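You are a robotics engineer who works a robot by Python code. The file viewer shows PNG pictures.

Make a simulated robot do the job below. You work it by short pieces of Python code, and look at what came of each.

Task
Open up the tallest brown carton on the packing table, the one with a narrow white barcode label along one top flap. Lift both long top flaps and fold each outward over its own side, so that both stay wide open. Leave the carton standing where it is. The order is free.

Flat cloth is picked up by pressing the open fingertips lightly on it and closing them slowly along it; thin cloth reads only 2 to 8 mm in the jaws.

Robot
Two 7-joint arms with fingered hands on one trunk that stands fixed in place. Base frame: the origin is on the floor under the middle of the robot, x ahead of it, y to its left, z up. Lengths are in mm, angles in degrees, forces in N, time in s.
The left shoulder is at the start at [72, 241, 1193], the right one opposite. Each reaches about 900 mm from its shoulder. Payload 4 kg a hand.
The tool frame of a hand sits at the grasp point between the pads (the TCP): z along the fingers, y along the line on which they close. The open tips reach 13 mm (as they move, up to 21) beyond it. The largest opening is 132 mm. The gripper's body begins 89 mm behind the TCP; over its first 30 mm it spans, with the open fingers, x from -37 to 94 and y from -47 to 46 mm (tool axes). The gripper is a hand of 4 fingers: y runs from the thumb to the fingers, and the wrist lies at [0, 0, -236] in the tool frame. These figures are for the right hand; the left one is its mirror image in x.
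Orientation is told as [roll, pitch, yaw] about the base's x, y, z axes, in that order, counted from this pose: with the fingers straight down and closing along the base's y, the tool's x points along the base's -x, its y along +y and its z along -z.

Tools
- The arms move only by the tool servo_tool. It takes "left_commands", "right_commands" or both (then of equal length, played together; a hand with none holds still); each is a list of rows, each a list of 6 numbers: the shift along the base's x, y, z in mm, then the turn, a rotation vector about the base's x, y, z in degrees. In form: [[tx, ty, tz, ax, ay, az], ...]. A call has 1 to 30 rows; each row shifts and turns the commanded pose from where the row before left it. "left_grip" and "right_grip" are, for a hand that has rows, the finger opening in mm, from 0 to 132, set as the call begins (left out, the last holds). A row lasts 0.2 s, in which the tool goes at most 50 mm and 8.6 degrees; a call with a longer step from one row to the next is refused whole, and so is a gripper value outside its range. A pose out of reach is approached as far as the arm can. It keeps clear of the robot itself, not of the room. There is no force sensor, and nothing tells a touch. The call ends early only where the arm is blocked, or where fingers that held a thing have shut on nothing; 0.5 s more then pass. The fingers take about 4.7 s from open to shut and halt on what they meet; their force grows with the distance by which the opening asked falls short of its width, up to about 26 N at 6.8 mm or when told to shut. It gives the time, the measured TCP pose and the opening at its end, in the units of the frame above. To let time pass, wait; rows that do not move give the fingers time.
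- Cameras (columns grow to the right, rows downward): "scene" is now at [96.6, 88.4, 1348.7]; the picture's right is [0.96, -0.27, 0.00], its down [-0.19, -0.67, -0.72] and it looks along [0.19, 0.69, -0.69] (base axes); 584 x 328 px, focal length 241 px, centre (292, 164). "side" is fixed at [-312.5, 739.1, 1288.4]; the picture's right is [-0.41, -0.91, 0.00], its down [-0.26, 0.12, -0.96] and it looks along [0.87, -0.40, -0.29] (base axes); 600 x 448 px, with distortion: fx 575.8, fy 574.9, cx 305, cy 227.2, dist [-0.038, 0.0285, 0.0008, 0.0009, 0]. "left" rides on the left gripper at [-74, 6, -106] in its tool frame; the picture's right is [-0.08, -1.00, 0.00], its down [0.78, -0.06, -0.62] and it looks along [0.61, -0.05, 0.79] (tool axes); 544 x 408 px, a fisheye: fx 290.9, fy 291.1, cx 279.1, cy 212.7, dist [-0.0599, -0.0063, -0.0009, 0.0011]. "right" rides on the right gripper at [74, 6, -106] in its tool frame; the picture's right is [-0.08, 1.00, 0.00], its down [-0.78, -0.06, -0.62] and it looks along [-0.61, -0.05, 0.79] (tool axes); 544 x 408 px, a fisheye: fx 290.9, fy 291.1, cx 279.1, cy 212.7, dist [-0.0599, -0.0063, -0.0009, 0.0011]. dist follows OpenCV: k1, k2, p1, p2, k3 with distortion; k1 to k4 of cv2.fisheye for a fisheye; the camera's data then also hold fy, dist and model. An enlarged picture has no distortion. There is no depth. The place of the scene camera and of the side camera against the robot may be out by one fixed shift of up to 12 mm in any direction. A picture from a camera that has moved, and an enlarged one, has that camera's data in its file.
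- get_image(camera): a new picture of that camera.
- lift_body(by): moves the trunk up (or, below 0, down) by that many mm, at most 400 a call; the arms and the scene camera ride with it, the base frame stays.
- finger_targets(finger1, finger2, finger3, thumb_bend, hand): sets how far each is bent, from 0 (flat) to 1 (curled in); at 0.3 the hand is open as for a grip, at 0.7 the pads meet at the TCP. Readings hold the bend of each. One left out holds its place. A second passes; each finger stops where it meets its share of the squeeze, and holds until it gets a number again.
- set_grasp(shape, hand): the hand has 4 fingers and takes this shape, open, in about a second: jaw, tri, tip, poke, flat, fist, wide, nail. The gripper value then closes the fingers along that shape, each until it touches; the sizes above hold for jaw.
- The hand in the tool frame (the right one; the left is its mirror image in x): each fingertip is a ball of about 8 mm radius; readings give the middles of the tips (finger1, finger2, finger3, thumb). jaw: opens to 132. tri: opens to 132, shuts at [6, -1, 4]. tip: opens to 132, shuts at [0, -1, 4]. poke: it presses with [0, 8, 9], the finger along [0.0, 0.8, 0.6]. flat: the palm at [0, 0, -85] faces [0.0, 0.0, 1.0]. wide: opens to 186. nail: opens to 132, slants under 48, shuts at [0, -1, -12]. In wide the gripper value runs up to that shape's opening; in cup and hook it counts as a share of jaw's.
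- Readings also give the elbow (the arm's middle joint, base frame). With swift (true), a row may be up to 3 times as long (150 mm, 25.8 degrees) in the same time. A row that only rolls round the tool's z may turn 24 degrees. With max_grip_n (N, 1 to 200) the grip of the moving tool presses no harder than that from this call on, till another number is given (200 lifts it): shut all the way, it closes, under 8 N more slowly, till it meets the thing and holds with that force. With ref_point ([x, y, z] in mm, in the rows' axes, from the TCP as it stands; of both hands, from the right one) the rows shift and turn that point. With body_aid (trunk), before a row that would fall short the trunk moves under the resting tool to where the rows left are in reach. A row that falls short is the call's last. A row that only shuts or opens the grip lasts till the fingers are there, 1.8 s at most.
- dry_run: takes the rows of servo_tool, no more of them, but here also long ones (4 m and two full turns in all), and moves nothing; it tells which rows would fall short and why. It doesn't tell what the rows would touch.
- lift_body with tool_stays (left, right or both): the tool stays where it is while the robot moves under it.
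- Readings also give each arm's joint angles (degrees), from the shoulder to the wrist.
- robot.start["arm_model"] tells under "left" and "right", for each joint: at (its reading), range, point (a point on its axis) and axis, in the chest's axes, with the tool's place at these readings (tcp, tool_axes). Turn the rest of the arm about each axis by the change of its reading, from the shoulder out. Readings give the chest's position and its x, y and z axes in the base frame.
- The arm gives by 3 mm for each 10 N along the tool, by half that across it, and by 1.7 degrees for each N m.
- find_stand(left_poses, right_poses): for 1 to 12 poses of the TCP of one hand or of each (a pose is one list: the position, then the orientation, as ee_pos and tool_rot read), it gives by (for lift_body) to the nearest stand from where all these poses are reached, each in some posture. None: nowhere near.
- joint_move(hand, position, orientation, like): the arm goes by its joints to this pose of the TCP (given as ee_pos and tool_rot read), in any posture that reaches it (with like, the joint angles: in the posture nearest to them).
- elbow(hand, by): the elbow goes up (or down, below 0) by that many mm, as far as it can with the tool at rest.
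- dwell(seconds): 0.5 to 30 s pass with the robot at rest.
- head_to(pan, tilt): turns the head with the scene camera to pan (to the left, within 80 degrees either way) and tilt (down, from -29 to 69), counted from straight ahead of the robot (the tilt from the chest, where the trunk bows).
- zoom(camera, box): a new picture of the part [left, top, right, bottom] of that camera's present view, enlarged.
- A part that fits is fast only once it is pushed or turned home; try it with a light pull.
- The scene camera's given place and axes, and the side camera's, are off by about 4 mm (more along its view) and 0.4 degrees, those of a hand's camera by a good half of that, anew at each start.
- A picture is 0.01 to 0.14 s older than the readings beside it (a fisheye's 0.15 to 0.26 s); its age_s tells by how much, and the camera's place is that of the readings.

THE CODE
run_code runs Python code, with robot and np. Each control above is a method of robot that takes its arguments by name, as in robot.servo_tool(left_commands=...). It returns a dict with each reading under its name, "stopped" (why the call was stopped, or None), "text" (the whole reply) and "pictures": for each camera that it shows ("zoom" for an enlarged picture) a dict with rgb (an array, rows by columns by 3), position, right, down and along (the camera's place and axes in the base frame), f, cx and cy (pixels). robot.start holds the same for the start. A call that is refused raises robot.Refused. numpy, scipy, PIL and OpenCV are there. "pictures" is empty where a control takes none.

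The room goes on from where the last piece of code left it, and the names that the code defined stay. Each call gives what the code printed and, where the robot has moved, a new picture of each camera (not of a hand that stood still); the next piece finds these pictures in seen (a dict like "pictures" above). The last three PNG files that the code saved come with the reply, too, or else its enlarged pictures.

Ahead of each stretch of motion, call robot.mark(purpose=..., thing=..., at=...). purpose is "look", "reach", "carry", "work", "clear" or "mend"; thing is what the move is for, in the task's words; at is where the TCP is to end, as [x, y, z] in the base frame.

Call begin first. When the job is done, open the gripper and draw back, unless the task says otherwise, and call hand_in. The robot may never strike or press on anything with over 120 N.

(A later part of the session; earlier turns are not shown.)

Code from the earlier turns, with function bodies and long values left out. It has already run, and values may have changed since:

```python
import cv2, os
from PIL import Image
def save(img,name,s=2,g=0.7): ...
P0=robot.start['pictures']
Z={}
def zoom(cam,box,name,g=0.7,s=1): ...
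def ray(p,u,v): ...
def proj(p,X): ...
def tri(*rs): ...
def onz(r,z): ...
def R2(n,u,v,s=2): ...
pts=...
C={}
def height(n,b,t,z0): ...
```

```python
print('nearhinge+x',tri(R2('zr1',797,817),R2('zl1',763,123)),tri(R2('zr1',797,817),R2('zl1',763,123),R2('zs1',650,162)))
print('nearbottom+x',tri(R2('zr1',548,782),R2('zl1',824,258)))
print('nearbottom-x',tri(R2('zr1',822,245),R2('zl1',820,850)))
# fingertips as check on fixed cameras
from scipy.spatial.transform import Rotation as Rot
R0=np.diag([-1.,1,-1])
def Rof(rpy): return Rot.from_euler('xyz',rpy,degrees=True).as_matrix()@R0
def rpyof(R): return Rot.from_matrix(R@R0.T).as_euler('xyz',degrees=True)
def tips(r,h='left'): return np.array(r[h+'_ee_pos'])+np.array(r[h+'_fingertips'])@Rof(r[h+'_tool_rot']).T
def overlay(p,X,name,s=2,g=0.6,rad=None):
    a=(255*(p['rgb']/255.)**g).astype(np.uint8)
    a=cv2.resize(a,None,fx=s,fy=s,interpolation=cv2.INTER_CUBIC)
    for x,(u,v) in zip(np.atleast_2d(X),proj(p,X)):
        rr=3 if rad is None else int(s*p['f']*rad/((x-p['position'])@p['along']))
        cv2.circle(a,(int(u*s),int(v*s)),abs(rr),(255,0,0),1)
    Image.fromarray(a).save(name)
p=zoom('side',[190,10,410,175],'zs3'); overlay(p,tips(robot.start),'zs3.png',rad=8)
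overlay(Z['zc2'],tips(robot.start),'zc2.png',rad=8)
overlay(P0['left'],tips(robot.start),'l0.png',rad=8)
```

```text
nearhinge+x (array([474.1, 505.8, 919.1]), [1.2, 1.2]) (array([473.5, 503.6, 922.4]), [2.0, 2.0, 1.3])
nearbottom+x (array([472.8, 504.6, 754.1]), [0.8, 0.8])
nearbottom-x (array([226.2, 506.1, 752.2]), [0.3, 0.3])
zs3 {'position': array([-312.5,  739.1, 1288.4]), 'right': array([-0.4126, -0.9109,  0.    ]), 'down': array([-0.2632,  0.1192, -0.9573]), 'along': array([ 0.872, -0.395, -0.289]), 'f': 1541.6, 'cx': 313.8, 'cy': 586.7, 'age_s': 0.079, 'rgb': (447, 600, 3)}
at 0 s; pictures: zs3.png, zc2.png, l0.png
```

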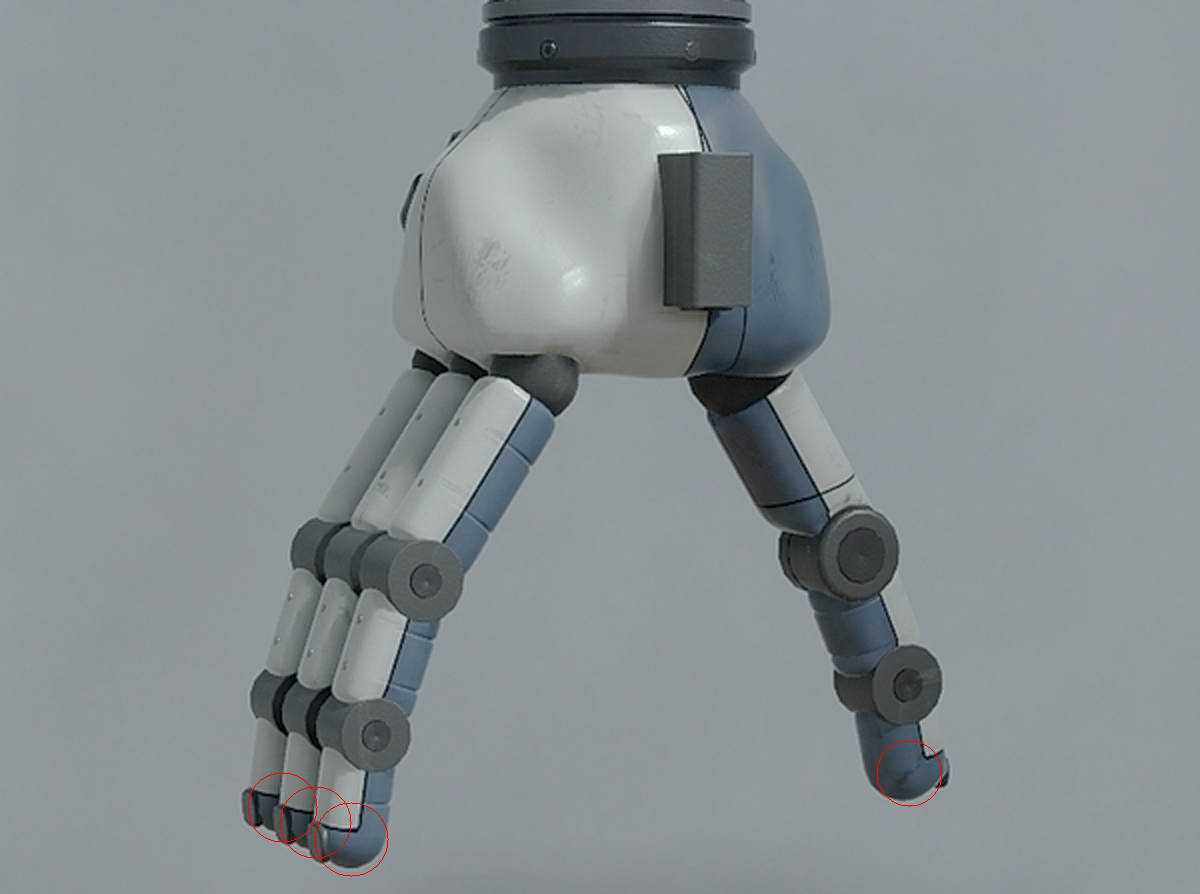

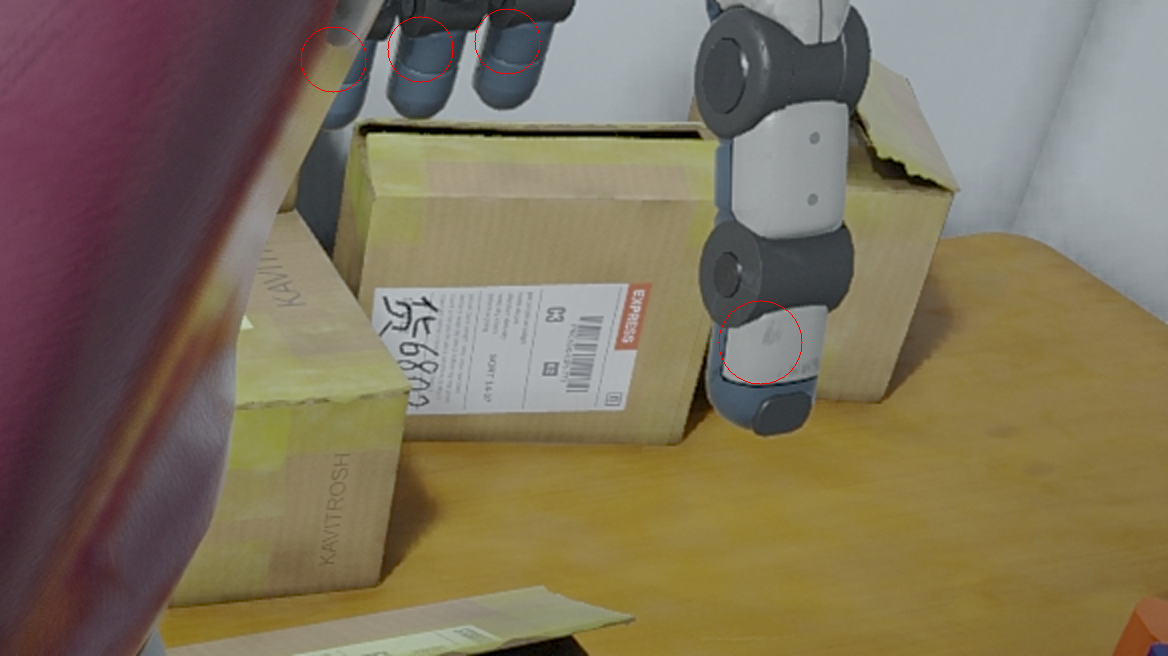

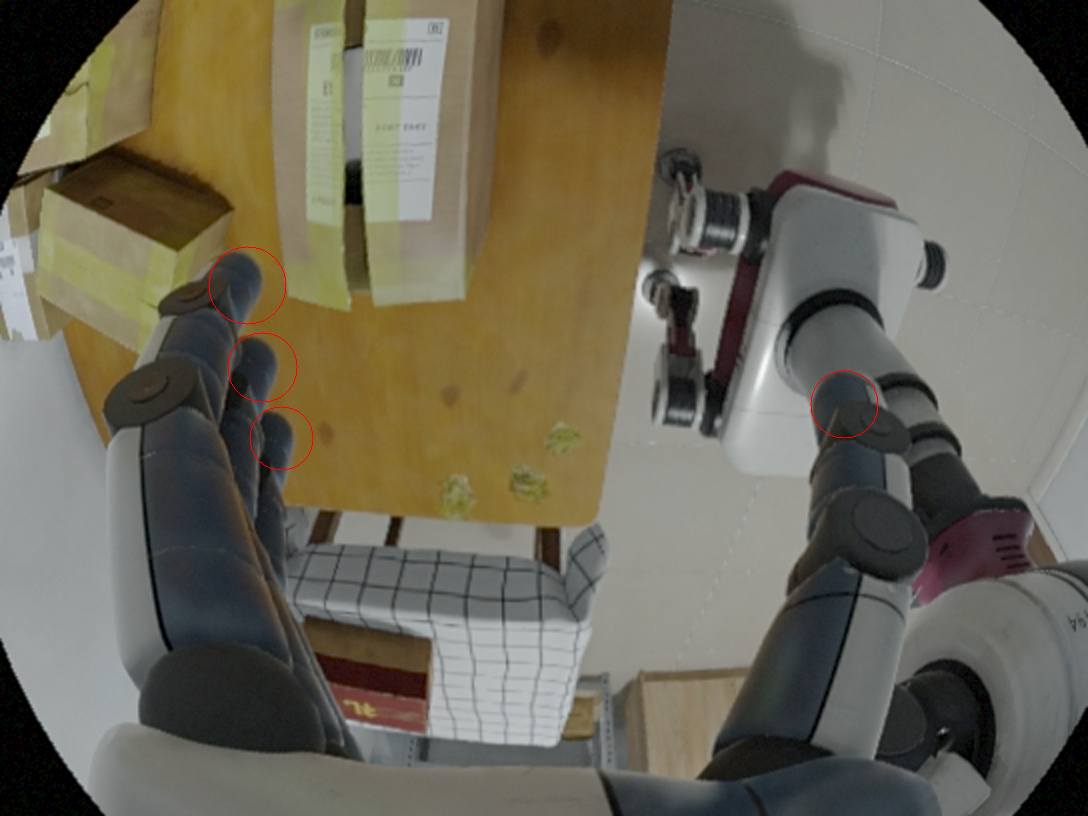

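```python
def onx(r,x):
    o,d=r;return (o+d*(x-o[0])/d[0]).round(1)
T0=np.array(robot.start['left_ee_pos'])
for n,(u,v,x) in dict(tip=(355,833,304.5),dip=(378,735,294.5),pip=(425,580,294),mcp=(550,385,297),ttip=(908,768,327.5),tdip=(908,685,317),tpip=(862,552,316),tmcp=(740,385,327.5)).items():
    print(n,(R0.T@(onx(R2('zs3',u,v),x)-T0)).round(1))
TIP=np.array([0,74,5.])
def pose(y,z,phi,x=351.,tip=TIP):
    R=Rof([phi,0,0]); return np.array([x,y,z])-R@tip,R
def rows_from(cur,poses):
    p,R=cur;out=[]
    for q,Q in poses:
        out.append([*map(float,q-p),*map(float,Rot.from_matrix(Q@R.T).as_rotvec(degrees=True))]);p,R=q,Q
    return out
def curpose(r): return np.array(r['left_ee_pos']),Rof(r['left_tool_rot'])
last=robot.start
HF=np.array([635.,919]);HN=np.array([505.5,919])
def far(a,r): return HF+r*np.array([-np.cos(np.radians(a)),np.sin(np.radians(a))])
def near(a,r): return HN+r*np.array([np.cos(np.radians(a)),np.sin(np.radians(a))])
key=[(552,975,20),(560,933,20),(578,933,20),(*far(45,52),15),(*far(90,50),0),(*far(135,50),-12),(*far(180,50),-22),(*far(220,50),-30),(*far(150,75),-32),(*far(90,80),-36),(590,950,-40),(585,918,-40),(562,920,-40),(*near(45,52),-35),(*near(90,50),-25),(*near(180,50),-10),(*near(220,50),0),(440,1050,0)]
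for k in key:
    p,R=pose(*k);print(np.round(k),'tcp',p.round(),'thumb',(p+R@[0,-76,4]).round(),'wrist',(p+R@[0,0,-236]).round())
print(robot.dry_run(left_commands=rows_from(curpose(last),[pose(*k) for k in key]))['text'])
```

```text
tip [23.  72.7  3.6]
dip [ 33.   70.6 -18.6]
pip [ 33.5  59.6 -50.1]
mcp [ 30.5  29.9 -88.6]
ttip [  0.  -75.1   3.1]
tdip [ 10.5 -68.6 -18.3]
tpip [ 11.5 -55.1 -49.4]
tmcp [  0.  -29.3 -86.4]
[552 975  20] tcp [351. 481. 954.] thumb [351. 411. 925.] wrist [ 351.  400. 1176.]
[560 933  20] tcp [351. 489. 912.] thumb [351. 419. 883.] wrist [ 351.  408. 1134.]
[578 933  20] tcp [351. 507. 912.] thumb [351. 437. 883.] wrist [ 351.  426. 1134.]
[598. 956.  15.] tcp [351. 525. 941.] thumb [351. 453. 918.] wrist [ 351.  464. 1169.]
[635. 969.   0.] tcp [351. 561. 974.] thumb [351. 485. 970.] wrist [ 351.  561. 1210.]
[670. 954. -12.] tcp [351. 599. 975.] thumb [351. 524. 987.] wrist [ 351.  648. 1205.]
[685. 919. -22.] tcp [351. 618. 951.] thumb [351. 546. 976.] wrist [ 351.  707. 1170.]
[673. 887. -30.] tcp [351. 612. 928.] thumb [351. 544. 963.] wrist [ 351.  730. 1133.]
[700. 956. -32.] tcp [ 351.  640. 1000.] thumb [ 351.  573. 1037.] wrist [ 351.  765. 1200.]
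[635. 999. -36.] tcp [ 351.  578. 1047.] thumb [ 351.  514. 1088.] wrist [ 351.  717. 1237.]
[590 950 -40] tcp [ 351.  537. 1001.] thumb [ 351.  476. 1047.] wrist [ 351.  688. 1182.]
[585 918 -40] tcp [351. 532. 969.] thumb [ 351.  471. 1015.] wrist [ 351.  683. 1150.]
[562 920 -40] tcp [351. 509. 971.] thumb [ 351.  448. 1017.] wrist [ 351.  660. 1152.]
[542. 956. -35.] tcp [ 351.  485. 1002.] thumb [ 351.  420. 1043.] wrist [ 351.  620. 1196.]
[506. 969. -25.] tcp [ 351.  441. 1005.] thumb [ 351.  370. 1033.] wrist [ 351.  540. 1219.]
[456. 919. -10.] tcp [351. 383. 937.] thumb [351. 308. 946.] wrist [ 351.  424. 1169.]
[467. 887.   0.] tcp [351. 393. 892.] thumb [351. 317. 888.] wrist [ 351.  393. 1128.]
[ 440 1050    0] tcp [ 351.  366. 1055.] thumb [ 351.  290. 1051.] wrist [ 351.  366. 1291.]
every row is in reach
left fingertips at the last pose, as now bent (base frame): [[375.0, 440.0, 1051.0], [352.0, 440.0, 1051.0], [329.0, 440.0, 1051.0], [352.0, 290.0, 1052.0]]
at 0 s; pictures: scene, side
```

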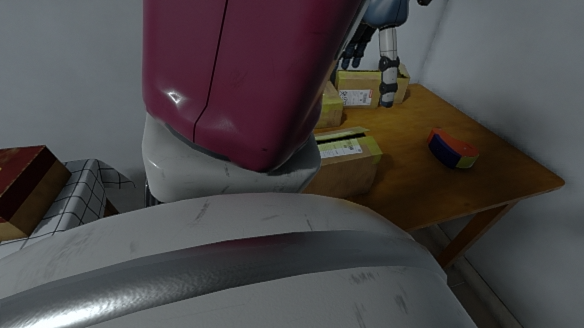

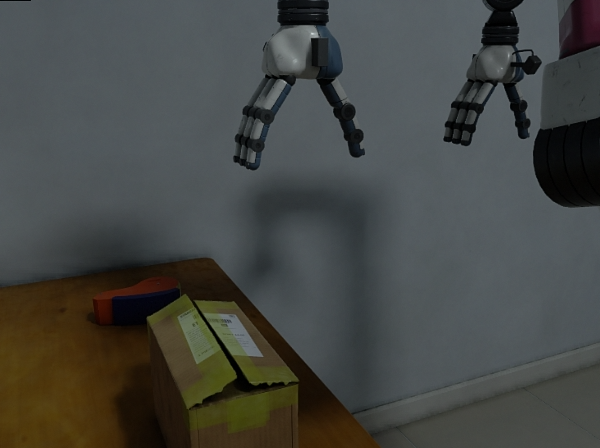

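```python
from scipy.spatial.transform import Slerp
def interp(a,b,n,ease=True):
    s=Slerp([0,1],Rot.from_matrix([a[1],b[1]]));out=[]
    for i in range(1,n+1):
        t=i/n
        if ease:t=0.5*t+0.5*(3*t*t-2*t**3)
        out.append((a[0]+(b[0]-a[0])*t,s(min(t,1)).as_matrix()))
    return out
def go(poses,**k):
    global last
    last=robot.servo_tool(left_commands=rows_from(curpose(last),poses),**k)
    print('stopped',last['stopped'],'t',last['time'],'tcp',last['left_ee_pos'],'want',poses[-1][0].round(1),last['left_tool_rot'])
    print('tips',tips(last).round(1).tolist(),'bend',last['left_bend'],'joints',last['left_joint angles'])
    return last
tgt=pose(554,962,30)
robot.mark(purpose='reach',thing='far long top flap of the tallest carton',at=pose(561,934,30)[0].round().tolist())
go(interp(curpose(last),tgt,10))
p=zoom('side',[110,270,340,442],'zs4'); overlay(p,tips(last),'zs4.png',rad=8)
p=robot.get_image(camera='left')['pictures']['left'];Z['l1']=p
overlay(p,np.array([[228,636,921],[228,578.8,945],[227.2,564.5,935],[227.5,504,921],[351,578.4,946],[351,565.6,935.5]]),'l1.png')
```

```text
stopped None t 2.6 tcp [354.1, 488.5, 930.9] want [351.  487.4 929.3] [30.1, -0.1, 0.1]
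tips [[376.6, 555.1, 963.3], [353.8, 554.9, 963.6], [331.0, 554.4, 963.4], [354.6, 425.3, 889.0]] bend [0.3, 0.3, 0.3, 0.3] joints [139.5, -6.1, -31.1, 134.3, 43.2, 4.4, 29.7]
zs4 {'position': array([-312.5,  739.1, 1288.4]), 'right': array([-0.4126, -0.9109,  0.    ]), 'down': array([-0.2632,  0.1192, -0.9573]), 'along': array([ 0.872, -0.395, -0.289]), 'f': 1479.6, 'cx': 507.5, 'cy': -110.3, 'age_s': 0.071, 'rgb': (447, 600, 3)}
at 3 s; pictures: scene, left, side, zs4.png, l1.png
```

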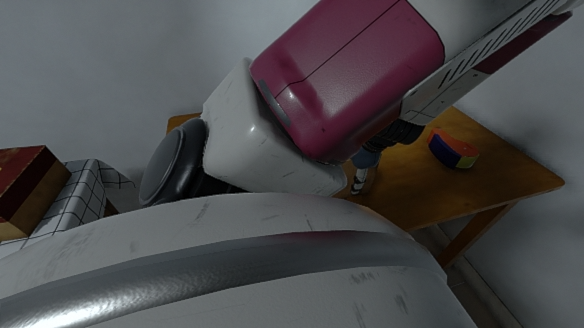

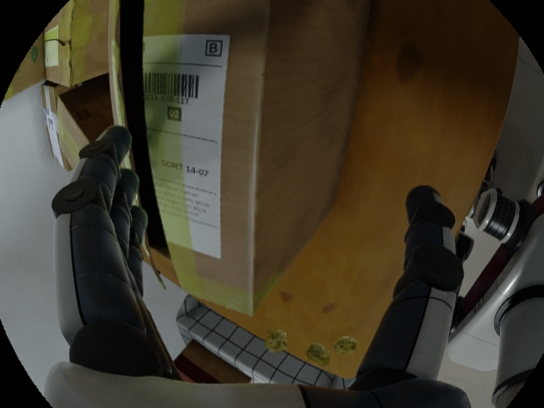

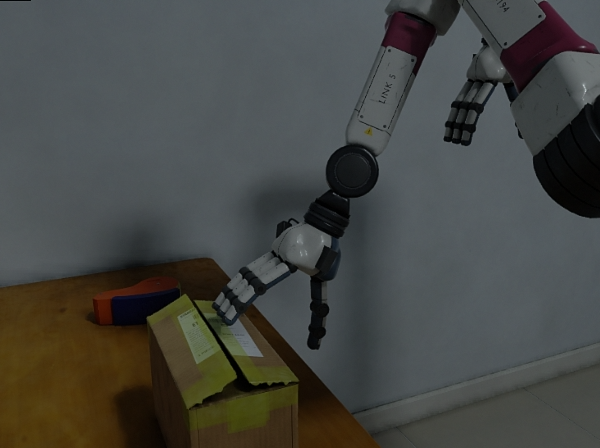

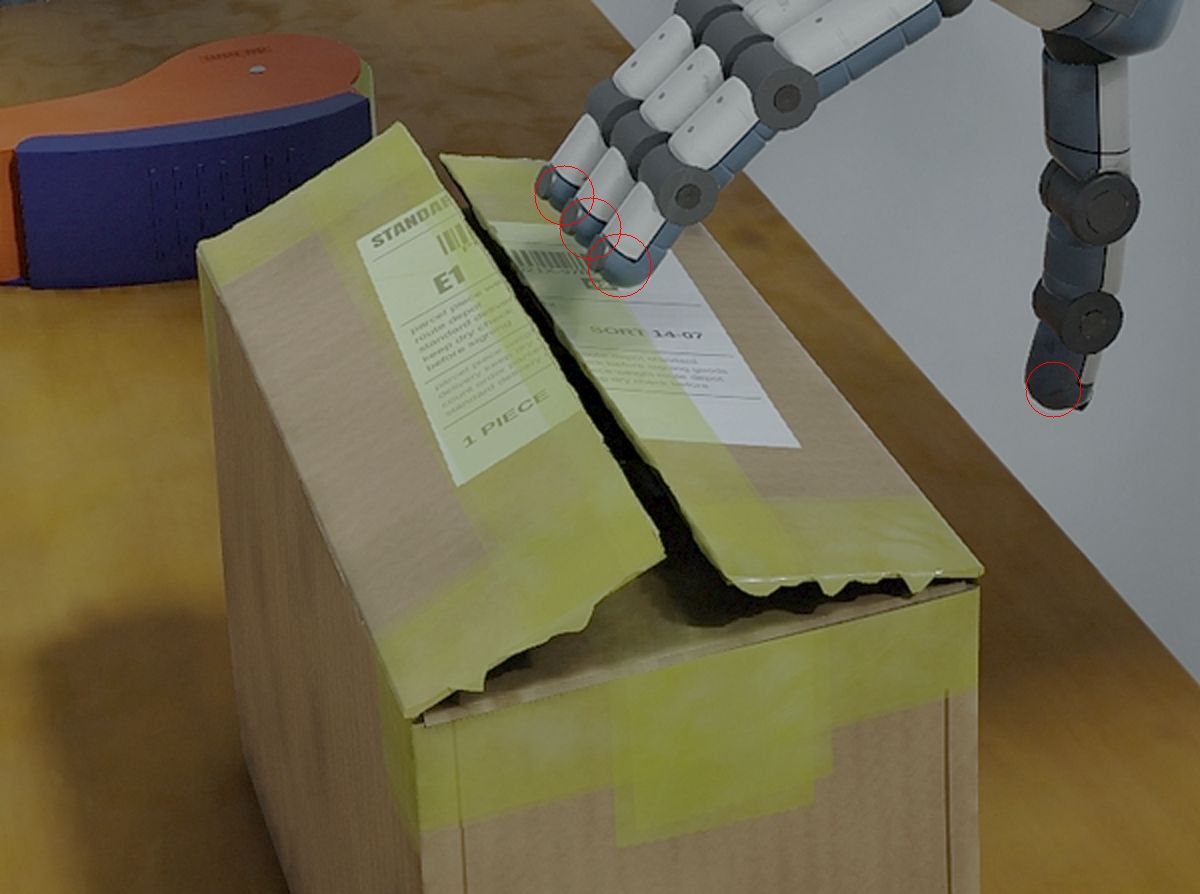

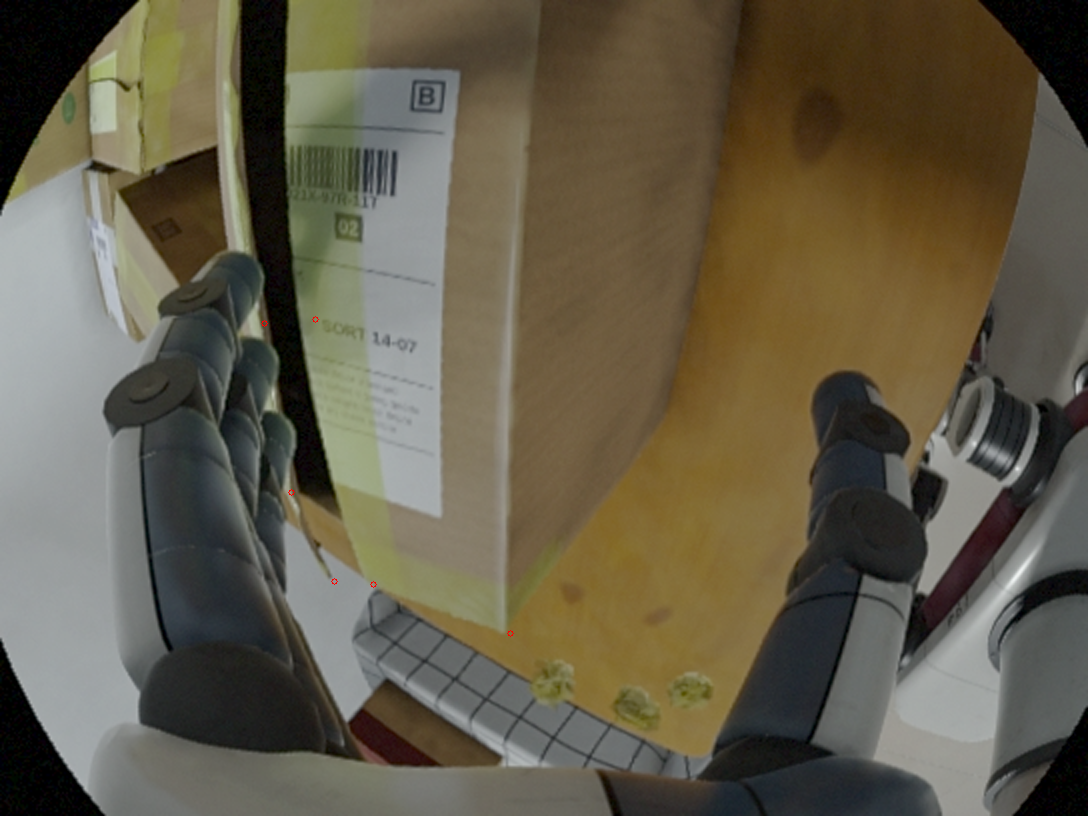

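```python
r=robot.get_image(camera='side');print(r['text'])
if 'left_ee_pos' in r: last=r
robot.mark(purpose='work',thing='far long top flap of the tallest carton',at=pose(591,942,30)[0].round().tolist())
path=[(557,953,30),(561,944,30),(565,937,30),(570,934,30),(576,934,30),(582,935,30),(587,938,30),(591,942,30)]
go([pose(*k) for k in path])
p=zoom('side',[110,270,340,442],'zs5',s=2)
```

```text
taken
stopped None t 4.7 tcp [348.6, 522.2, 908.4] want [351.  524.4 909.3] [30.0, -0.1, 0.1]
tips [[371.1, 588.9, 940.7], [348.3, 588.7, 941.0], [325.5, 588.2, 940.8], [349.1, 458.9, 866.6]] bend [0.3, 0.3, 0.3, 0.3] joints [137.0, 3.0, -32.4, 130.8, 39.5, 9.2, 27.8]
zs5 {'position': array([-312.5,  739.1, 1288.4]), 'right': array([-0.4126, -0.9109,  0.    ]), 'down': array([-0.2632,  0.1192, -0.9573]), 'along': array([ 0.872, -0.395, -0.289]), 'f': 1479.6, 'cx': 507.5, 'cy': -110.3, 'age_s': 0.087, 'rgb': (447, 600, 3)}
at 5 s; pictures: scene, left, side, zs5.png
```

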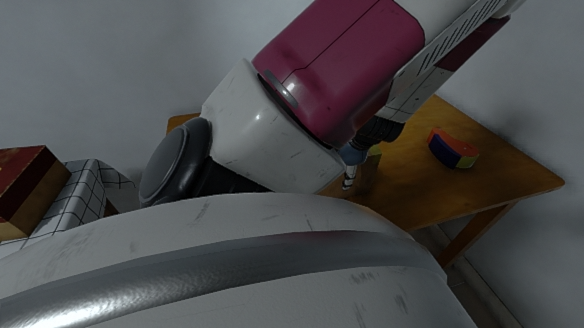

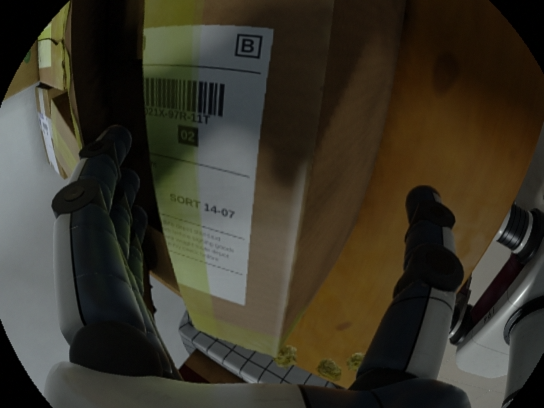

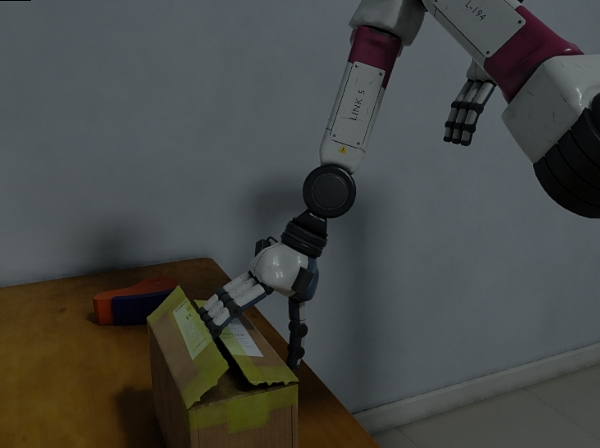

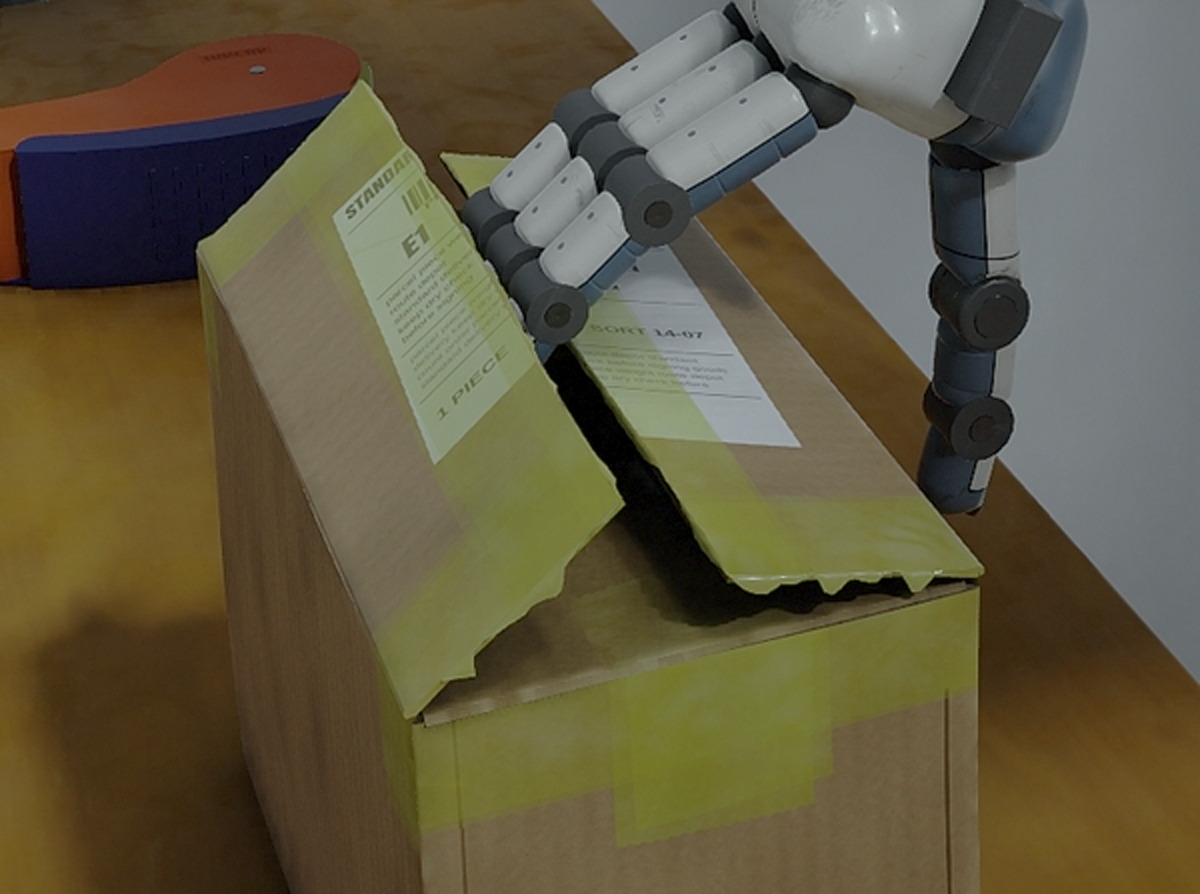

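```python
cmd=(np.array([347.9,523.3,907.7]),Rof([30,0,0]))
def go(poses,**k):
    global last,cmd
    last=robot.servo_tool(left_commands=rows_from(cmd,poses),**k)
    cmd=poses[-1] if not last['stopped'] else curpose(last)
    print('stopped',last['stopped'],'t',last['time'],'tcp',last['left_ee_pos'],'want',poses[-1][0].round(1),last['left_tool_rot'])
    print('tips',tips(last).round(1).tolist(),'bend',last['left_bend'],'joints',last['left_joint angles'])
    return last
path=[(*far(a,50),f) for a,f in [(36,29),(45,26),(54,23),(63,19),(72,15),(81,11),(90,7),(99,3),(108,-1)]]
for k in path:
    p,R=pose(*k);print(np.round(k),'thumb',(p+R@[0,-76,4]).round())
robot.mark(purpose='work',thing='far long top flap of the tallest carton',at=pose(*path[-1])[0].round().tolist())
go([pose(*k) for k in path])
p=zoom('side',[70,250,335,448],'zs6',s=2)
print(proj(p,np.array([C['farhinge_-x'],C['nearhinge_-x']]))*2)
```

```text
[595. 948.  29.] thumb [351. 463. 877.]
[600. 954.  26.] thumb [351. 464. 889.]
[606. 959.  23.] thumb [351. 467. 902.]
[612. 964.  19.] thumb [351. 470. 916.]
[620. 967.  15.] thumb [351. 474. 929.]
[627. 968.  11.] thumb [351. 480. 941.]
[635. 969.   7.] thumb [351. 486. 952.]
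[643. 968.   3.] thumb [351. 493. 962.]
[650. 967.  -1.] thumb [351. 500. 970.]
stopped None t 6.9 tcp [351.7, 575.9, 973.5] want [351.  576.5 972.8] [-1.2, 0.1, -0.1]
tips [[374.5, 649.5, 966.5], [351.7, 649.7, 967.0], [328.9, 649.2, 967.1], [351.9, 500.1, 970.5]] bend [0.3, 0.3, 0.3, 0.3] joints [149.5, 19.2, -50.2, 107.5, 26.5, -39.6, 17.6]
zs6 {'position': array([-312.5,  739.1, 1288.4]), 'right': array([-0.4126, -0.9109,  0.    ]), 'down': array([-0.2632,  0.1192, -0.9573]), 'along': array([ 0.872, -0.395, -0.289]), 'f': 1284.3, 'cx': 531.1, 'cy': -51.0, 'age_s': 0.078, 'rgb': (447, 600, 3)}
[[ 524.78895908  709.50144839]
 [1028.99749978  586.7111815 ]]
at 7 s; pictures: scene, left, side, zs6.png
```

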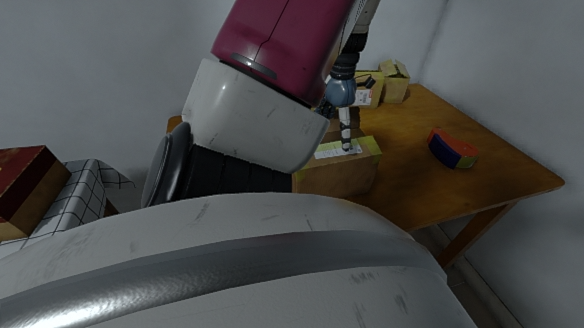

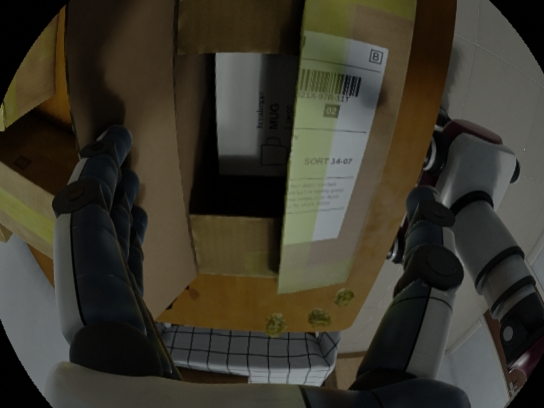

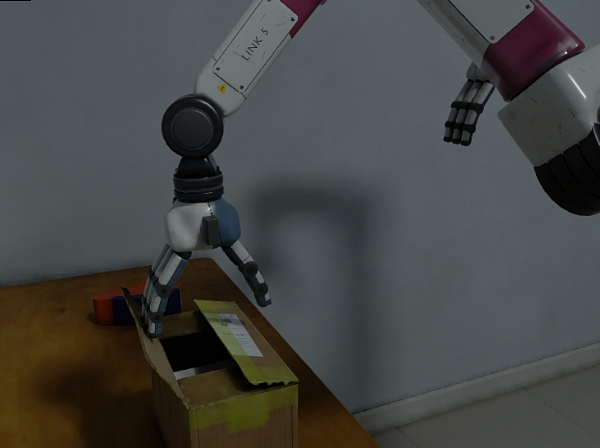

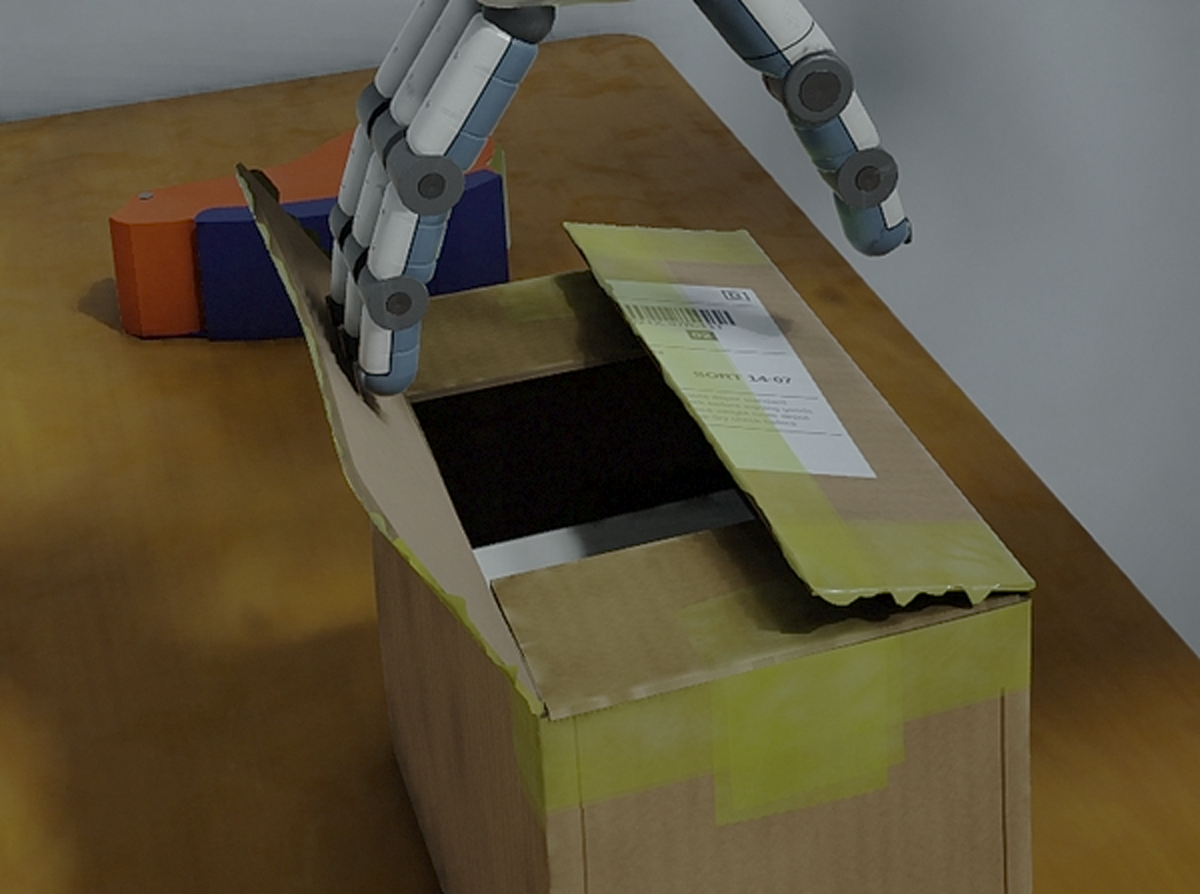

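```python
Z['l2']=seen['left']
path=[(*far(a,50),f) for a,f in [(118,-5),(130,-9),(142,-13),(154,-16),(166,-19),(178,-22),(190,-25),(201,-27),(212,-29),(220,-30),(220,-30)]]
robot.mark(purpose='work',thing='far long top flap of the tallest carton',at=pose(*path[-1])[0].round().tolist())
go([pose(*k) for k in path])
p=zoom('side',[70,250,335,448],'zs7',s=2)
```

```text
stopped None t 9.7 tcp [352.0, 614.4, 932.8] want [351.  611.7 928.2] [-29.3, -0.3, 0.0]
tips [[375.3, 666.1, 893.8], [352.4, 667.3, 894.3], [328.9, 668.0, 894.0], [351.9, 545.2, 969.5]] bend [0.35, 0.35, 0.34, 0.3] joints [138.8, 45.1, -44.7, 73.7, 23.6, -74.4, 16.1]
zs7 {'position': array([-312.5,  739.1, 1288.4]), 'right': array([-0.4126, -0.9109,  0.    ]), 'down': array([-0.2632,  0.1192, -0.9573]), 'along': array([ 0.872, -0.395, -0.289]), 'f': 1284.3, 'cx': 531.1, 'cy': -51.0, 'age_s': 0.051, 'rgb': (447, 600, 3)}
at 10 s; pictures: scene, left, side, zs7.png
```

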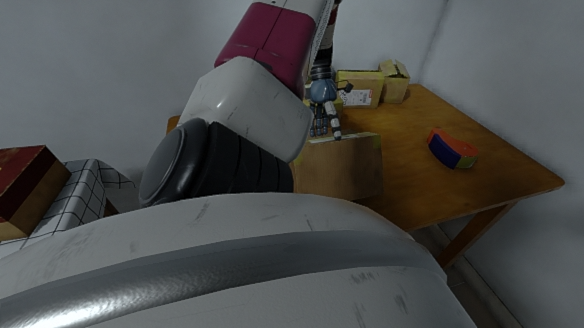

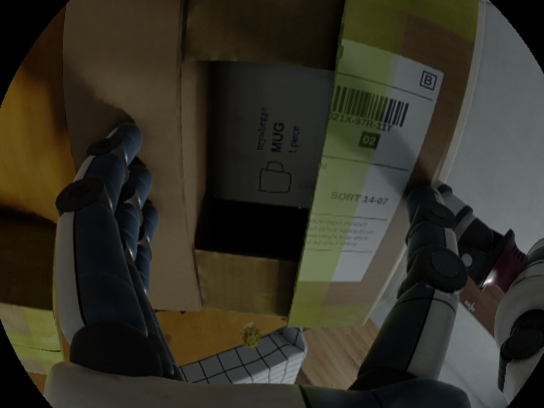

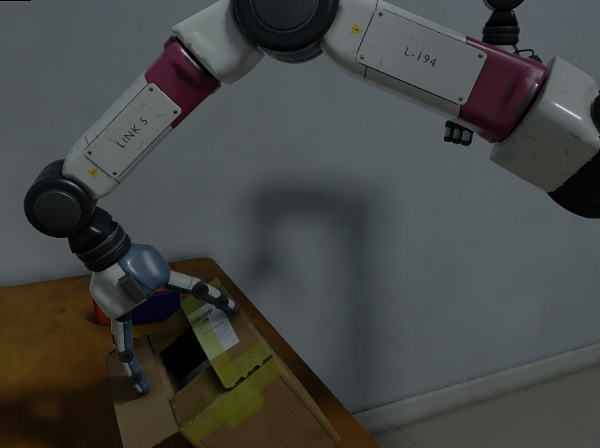

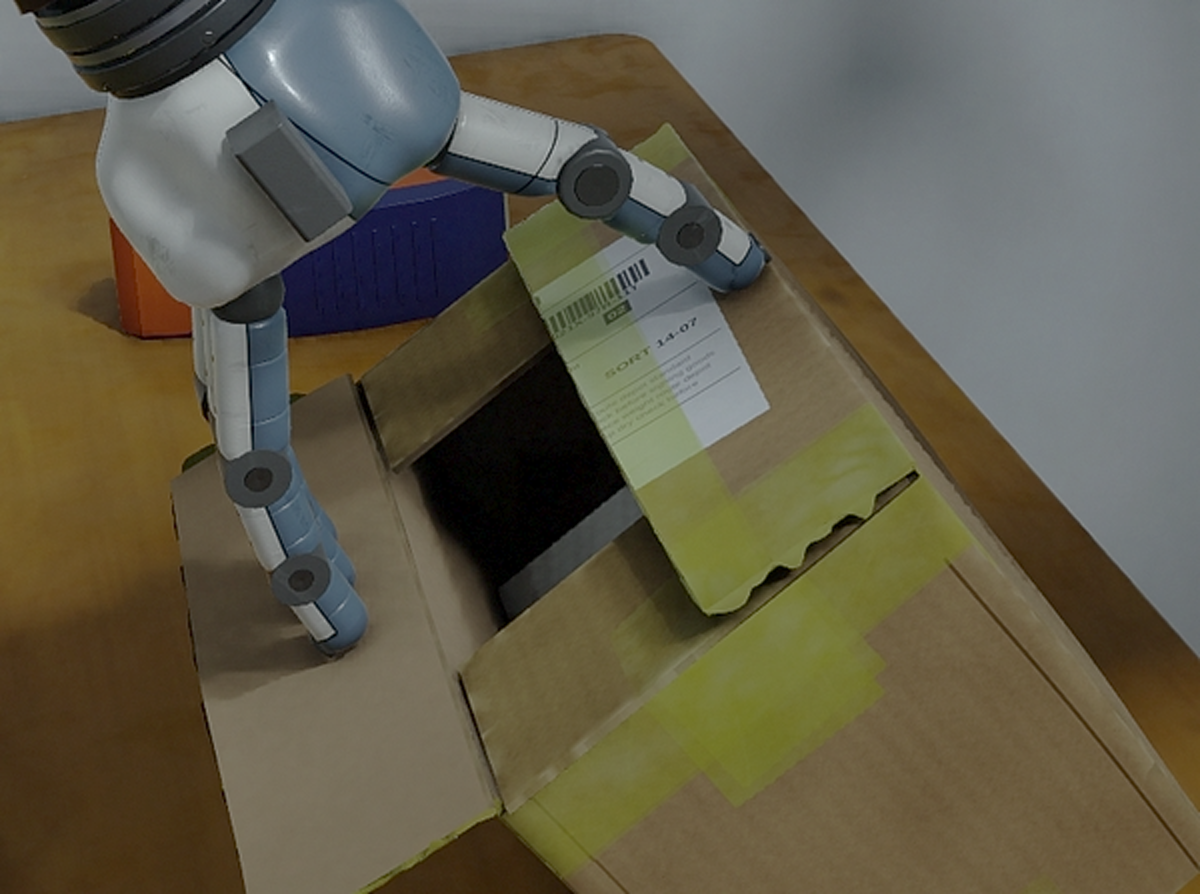

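```python
Z['l3']=seen['left']
print('far hinge -x',tri(R2('zs7',502,812),ray(Z['l3'],202,309)),onx(R2('zs7',502,812),228))
print('near hinge -x',tri(R2('zs7',917,473),ray(Z['l3'],366,319)),onx(R2('zs7',917,473),228))
print('near tip -x',tri(R2('zs7',706,612),ray(Z['l3'],288,326)),onx(R2('zs7',706,612),228))
print('far hinge +x',onx(R2('zs7',355,378),474),'near hinge +x',onx(R2('zs7',668,124),474),'far tip +x',onx(R2('zs7',172,482),474))
zoom('scene',[280,100,420,215],'zc3',s=2,g=0.55)
zoom('right',[400,0,544,200],'zr2',s=2,g=0.55)
zoom('side',[100,260,360,448],'zs8',s=2,g=0.55)
```

```text
far hinge -x (array([230.3, 646.6, 894.1]), [3.8, 3.8]) [228.  643.3 896.5]
near hinge -x (array([226.7, 535.3, 963.2]), [0.8, 0.8]) [228.  534.4 963.2]
near tip -x (array([227.5, 593. , 936.5]), [3.0, 3.0]) [228.  590.4 937.9]
far hinge +x [474.  636.7 895.4] near hinge +x [474.  528.1 966.6] far tip +x [474.  696.1 871.2]
zc3 {'position': array([  96.6,   87.7, 1348.3]), 'right': array([ 9.629e-01, -2.700e-01,  1.000e-04]), 'down': array([-0.1868, -0.6666, -0.7217]), 'along': array([ 0.1949,  0.6949, -0.6922]), 'f': 687.6, 'cx': 126.6, 'cy': 182.5, 'age_s': 0.042, 'rgb': (328, 584, 3)}
zr2 {'position': array([ 385.4,   36.6, 1258.7]), 'right': array([7.680e-02, 9.971e-01, 2.000e-04]), 'down': array([ 0.7844, -0.0605,  0.6174]), 'along': array([ 0.6155, -0.0472, -0.7867]), 'f': 259.4, 'cx': -12.3, 'cy': 555.9, 'age_s': 0.214, 'rgb': (544, 544, 3)}
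zs8 {'position': array([-312.5,  739.1, 1288.4]), 'right': array([-0.4126, -0.9109,  0.    ]), 'down': array([-0.2632,  0.1192, -0.9573]), 'along': array([ 0.872, -0.395, -0.289]), 'f': 1318.3, 'cx': 473.6, 'cy': -69.4, 'age_s': 0.052, 'rgb': (447, 600, 3)}
at 10 s; pictures: zc3.png, zr2.png, zs8.png
```

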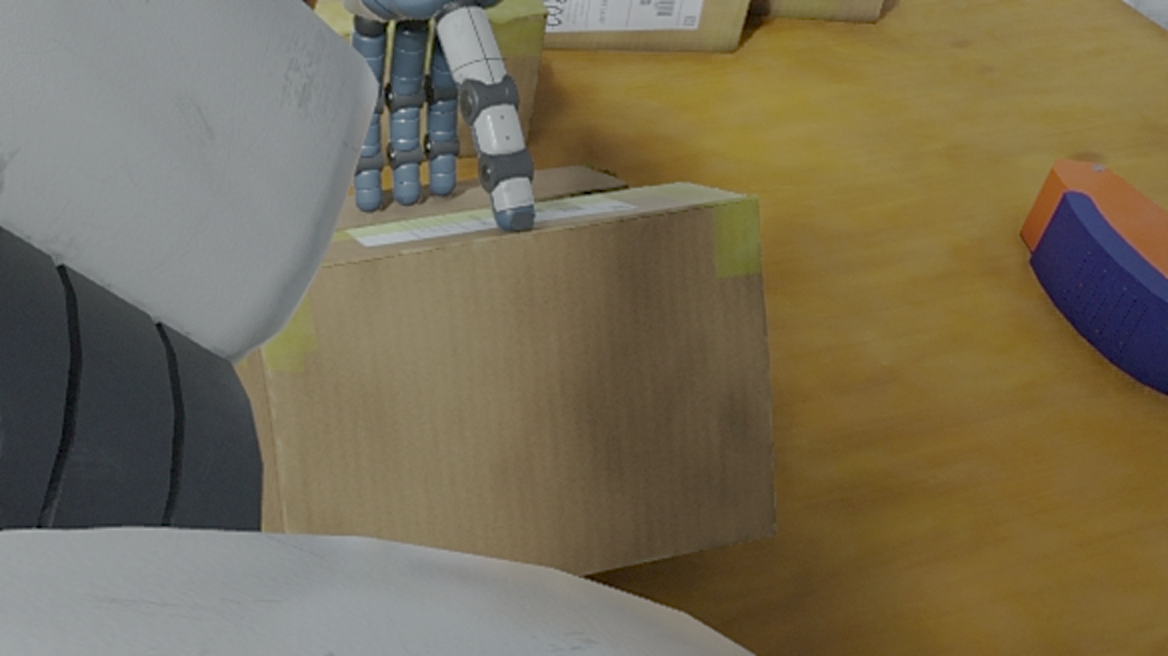

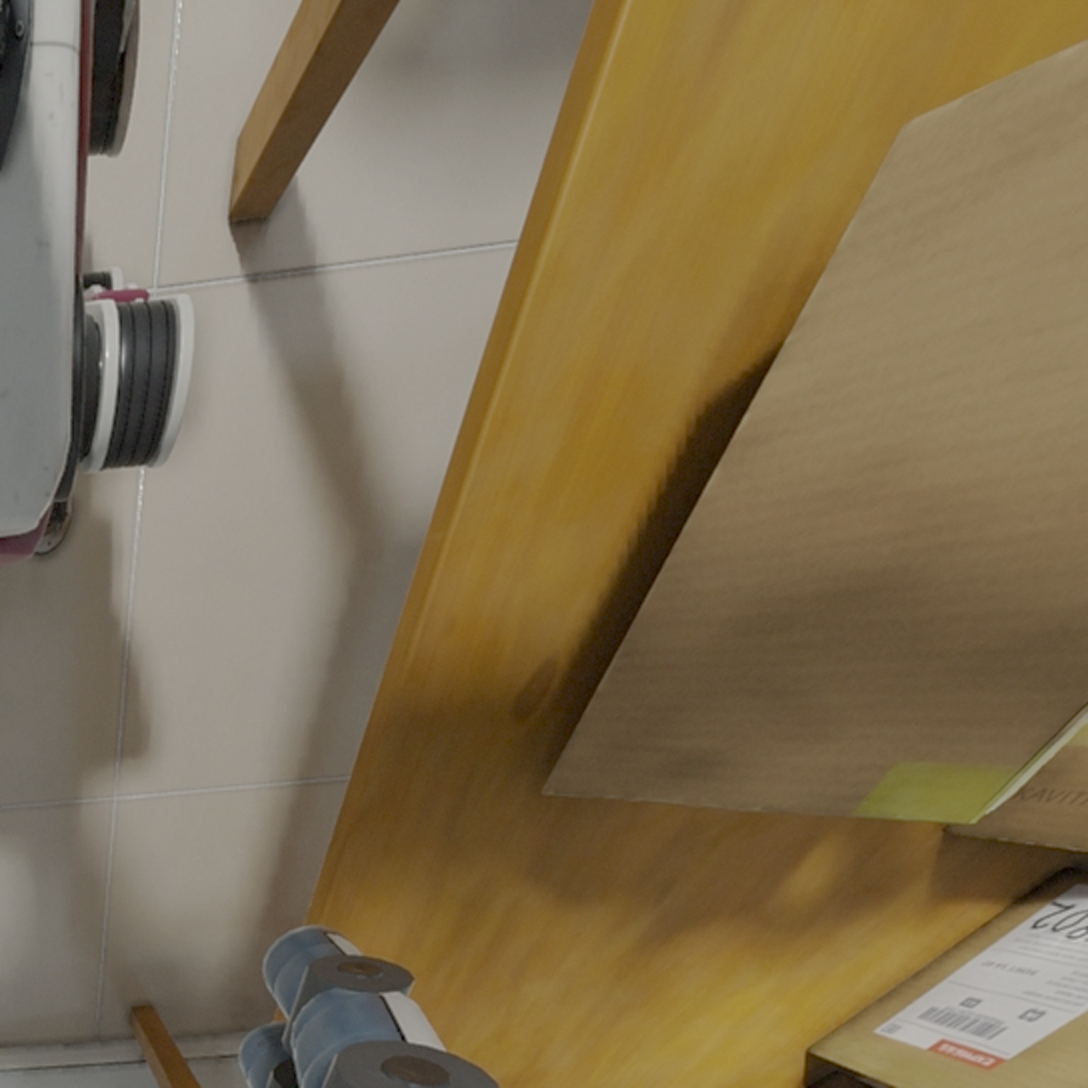

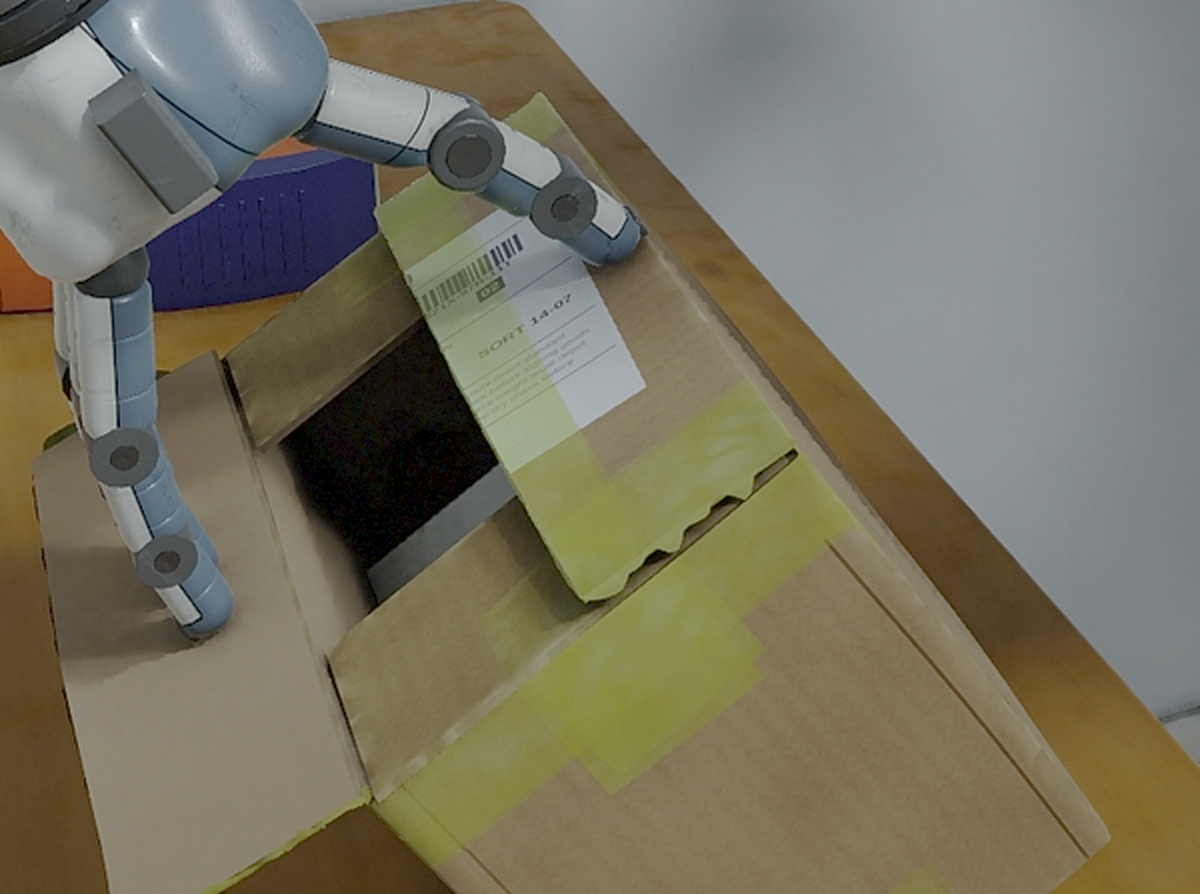

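```python
nb1=onx(R2('zs8',1110,838),227);print('near bottom -x',nb1,tri(R2('zs8',1110,838),R2('zr2',903,126)),'near bottom +x',onx(R2('zr2',545,793),472))
t=np.radians(32);print('pivot',nb1[1:]+132*np.array([np.cos(t),-np.sin(t)]))
PIV=np.array([351,551,752.])
base=cmd;meas=curpose(last)
def about(a,relief,up=0):
    Q=Rot.from_euler('x',a,degrees=True).as_matrix()
    p=base[0]+relief*(meas[0]-base[0])*[0,1,1]
    return PIV+Q@(p-PIV)+[0,0,up],Q@base[1]
poses=[about(a,r) for a,r in [(1,.2),(2.5,.4),(4.5,.5),(7,.6),(9.5,.65),(12,.7),(14.5,.7),(17,.7)]]
robot.mark(purpose='mend',thing='tallest carton: set it back upright',at=poses[-1][0].round().tolist())
go(poses)
p=zoom('side',[100,260,360,448],'zs9',s=2,g=0.55)
```

```text
near bottom -x [227.  445.9 824.8] (array([223.5, 446.3, 826.4]), [1.5, 1.5]) near bottom +x [472.  467.9 795.2]
pivot [557.84234869 754.85065712]
stopped None t 12.3 tcp [351.2, 558.6, 941.7] want [351.  558.4 941.9] [-12.8, -0.1, 0.3]
tips [[373.7, 629.8, 920.6], [350.7, 629.1, 920.3], [327.5, 629.0, 919.7], [352.3, 485.6, 955.2]] bend [0.3, 0.3, 0.3, 0.3] joints [147.4, 27.5, -47.8, 102.0, 27.0, -47.8, 15.9]
zs9 {'position': array([-312.5,  739.1, 1288.4]), 'right': array([-0.4126, -0.9109,  0.    ]), 'down': array([-0.2632,  0.1192, -0.9573]), 'along': array([ 0.872, -0.395, -0.289]), 'f': 1318.3, 'cx': 473.6, 'cy': -69.4, 'age_s': 0.076, 'rgb': (447, 600, 3)}
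at 12 s; pictures: scene, left, side, zs9.png
```

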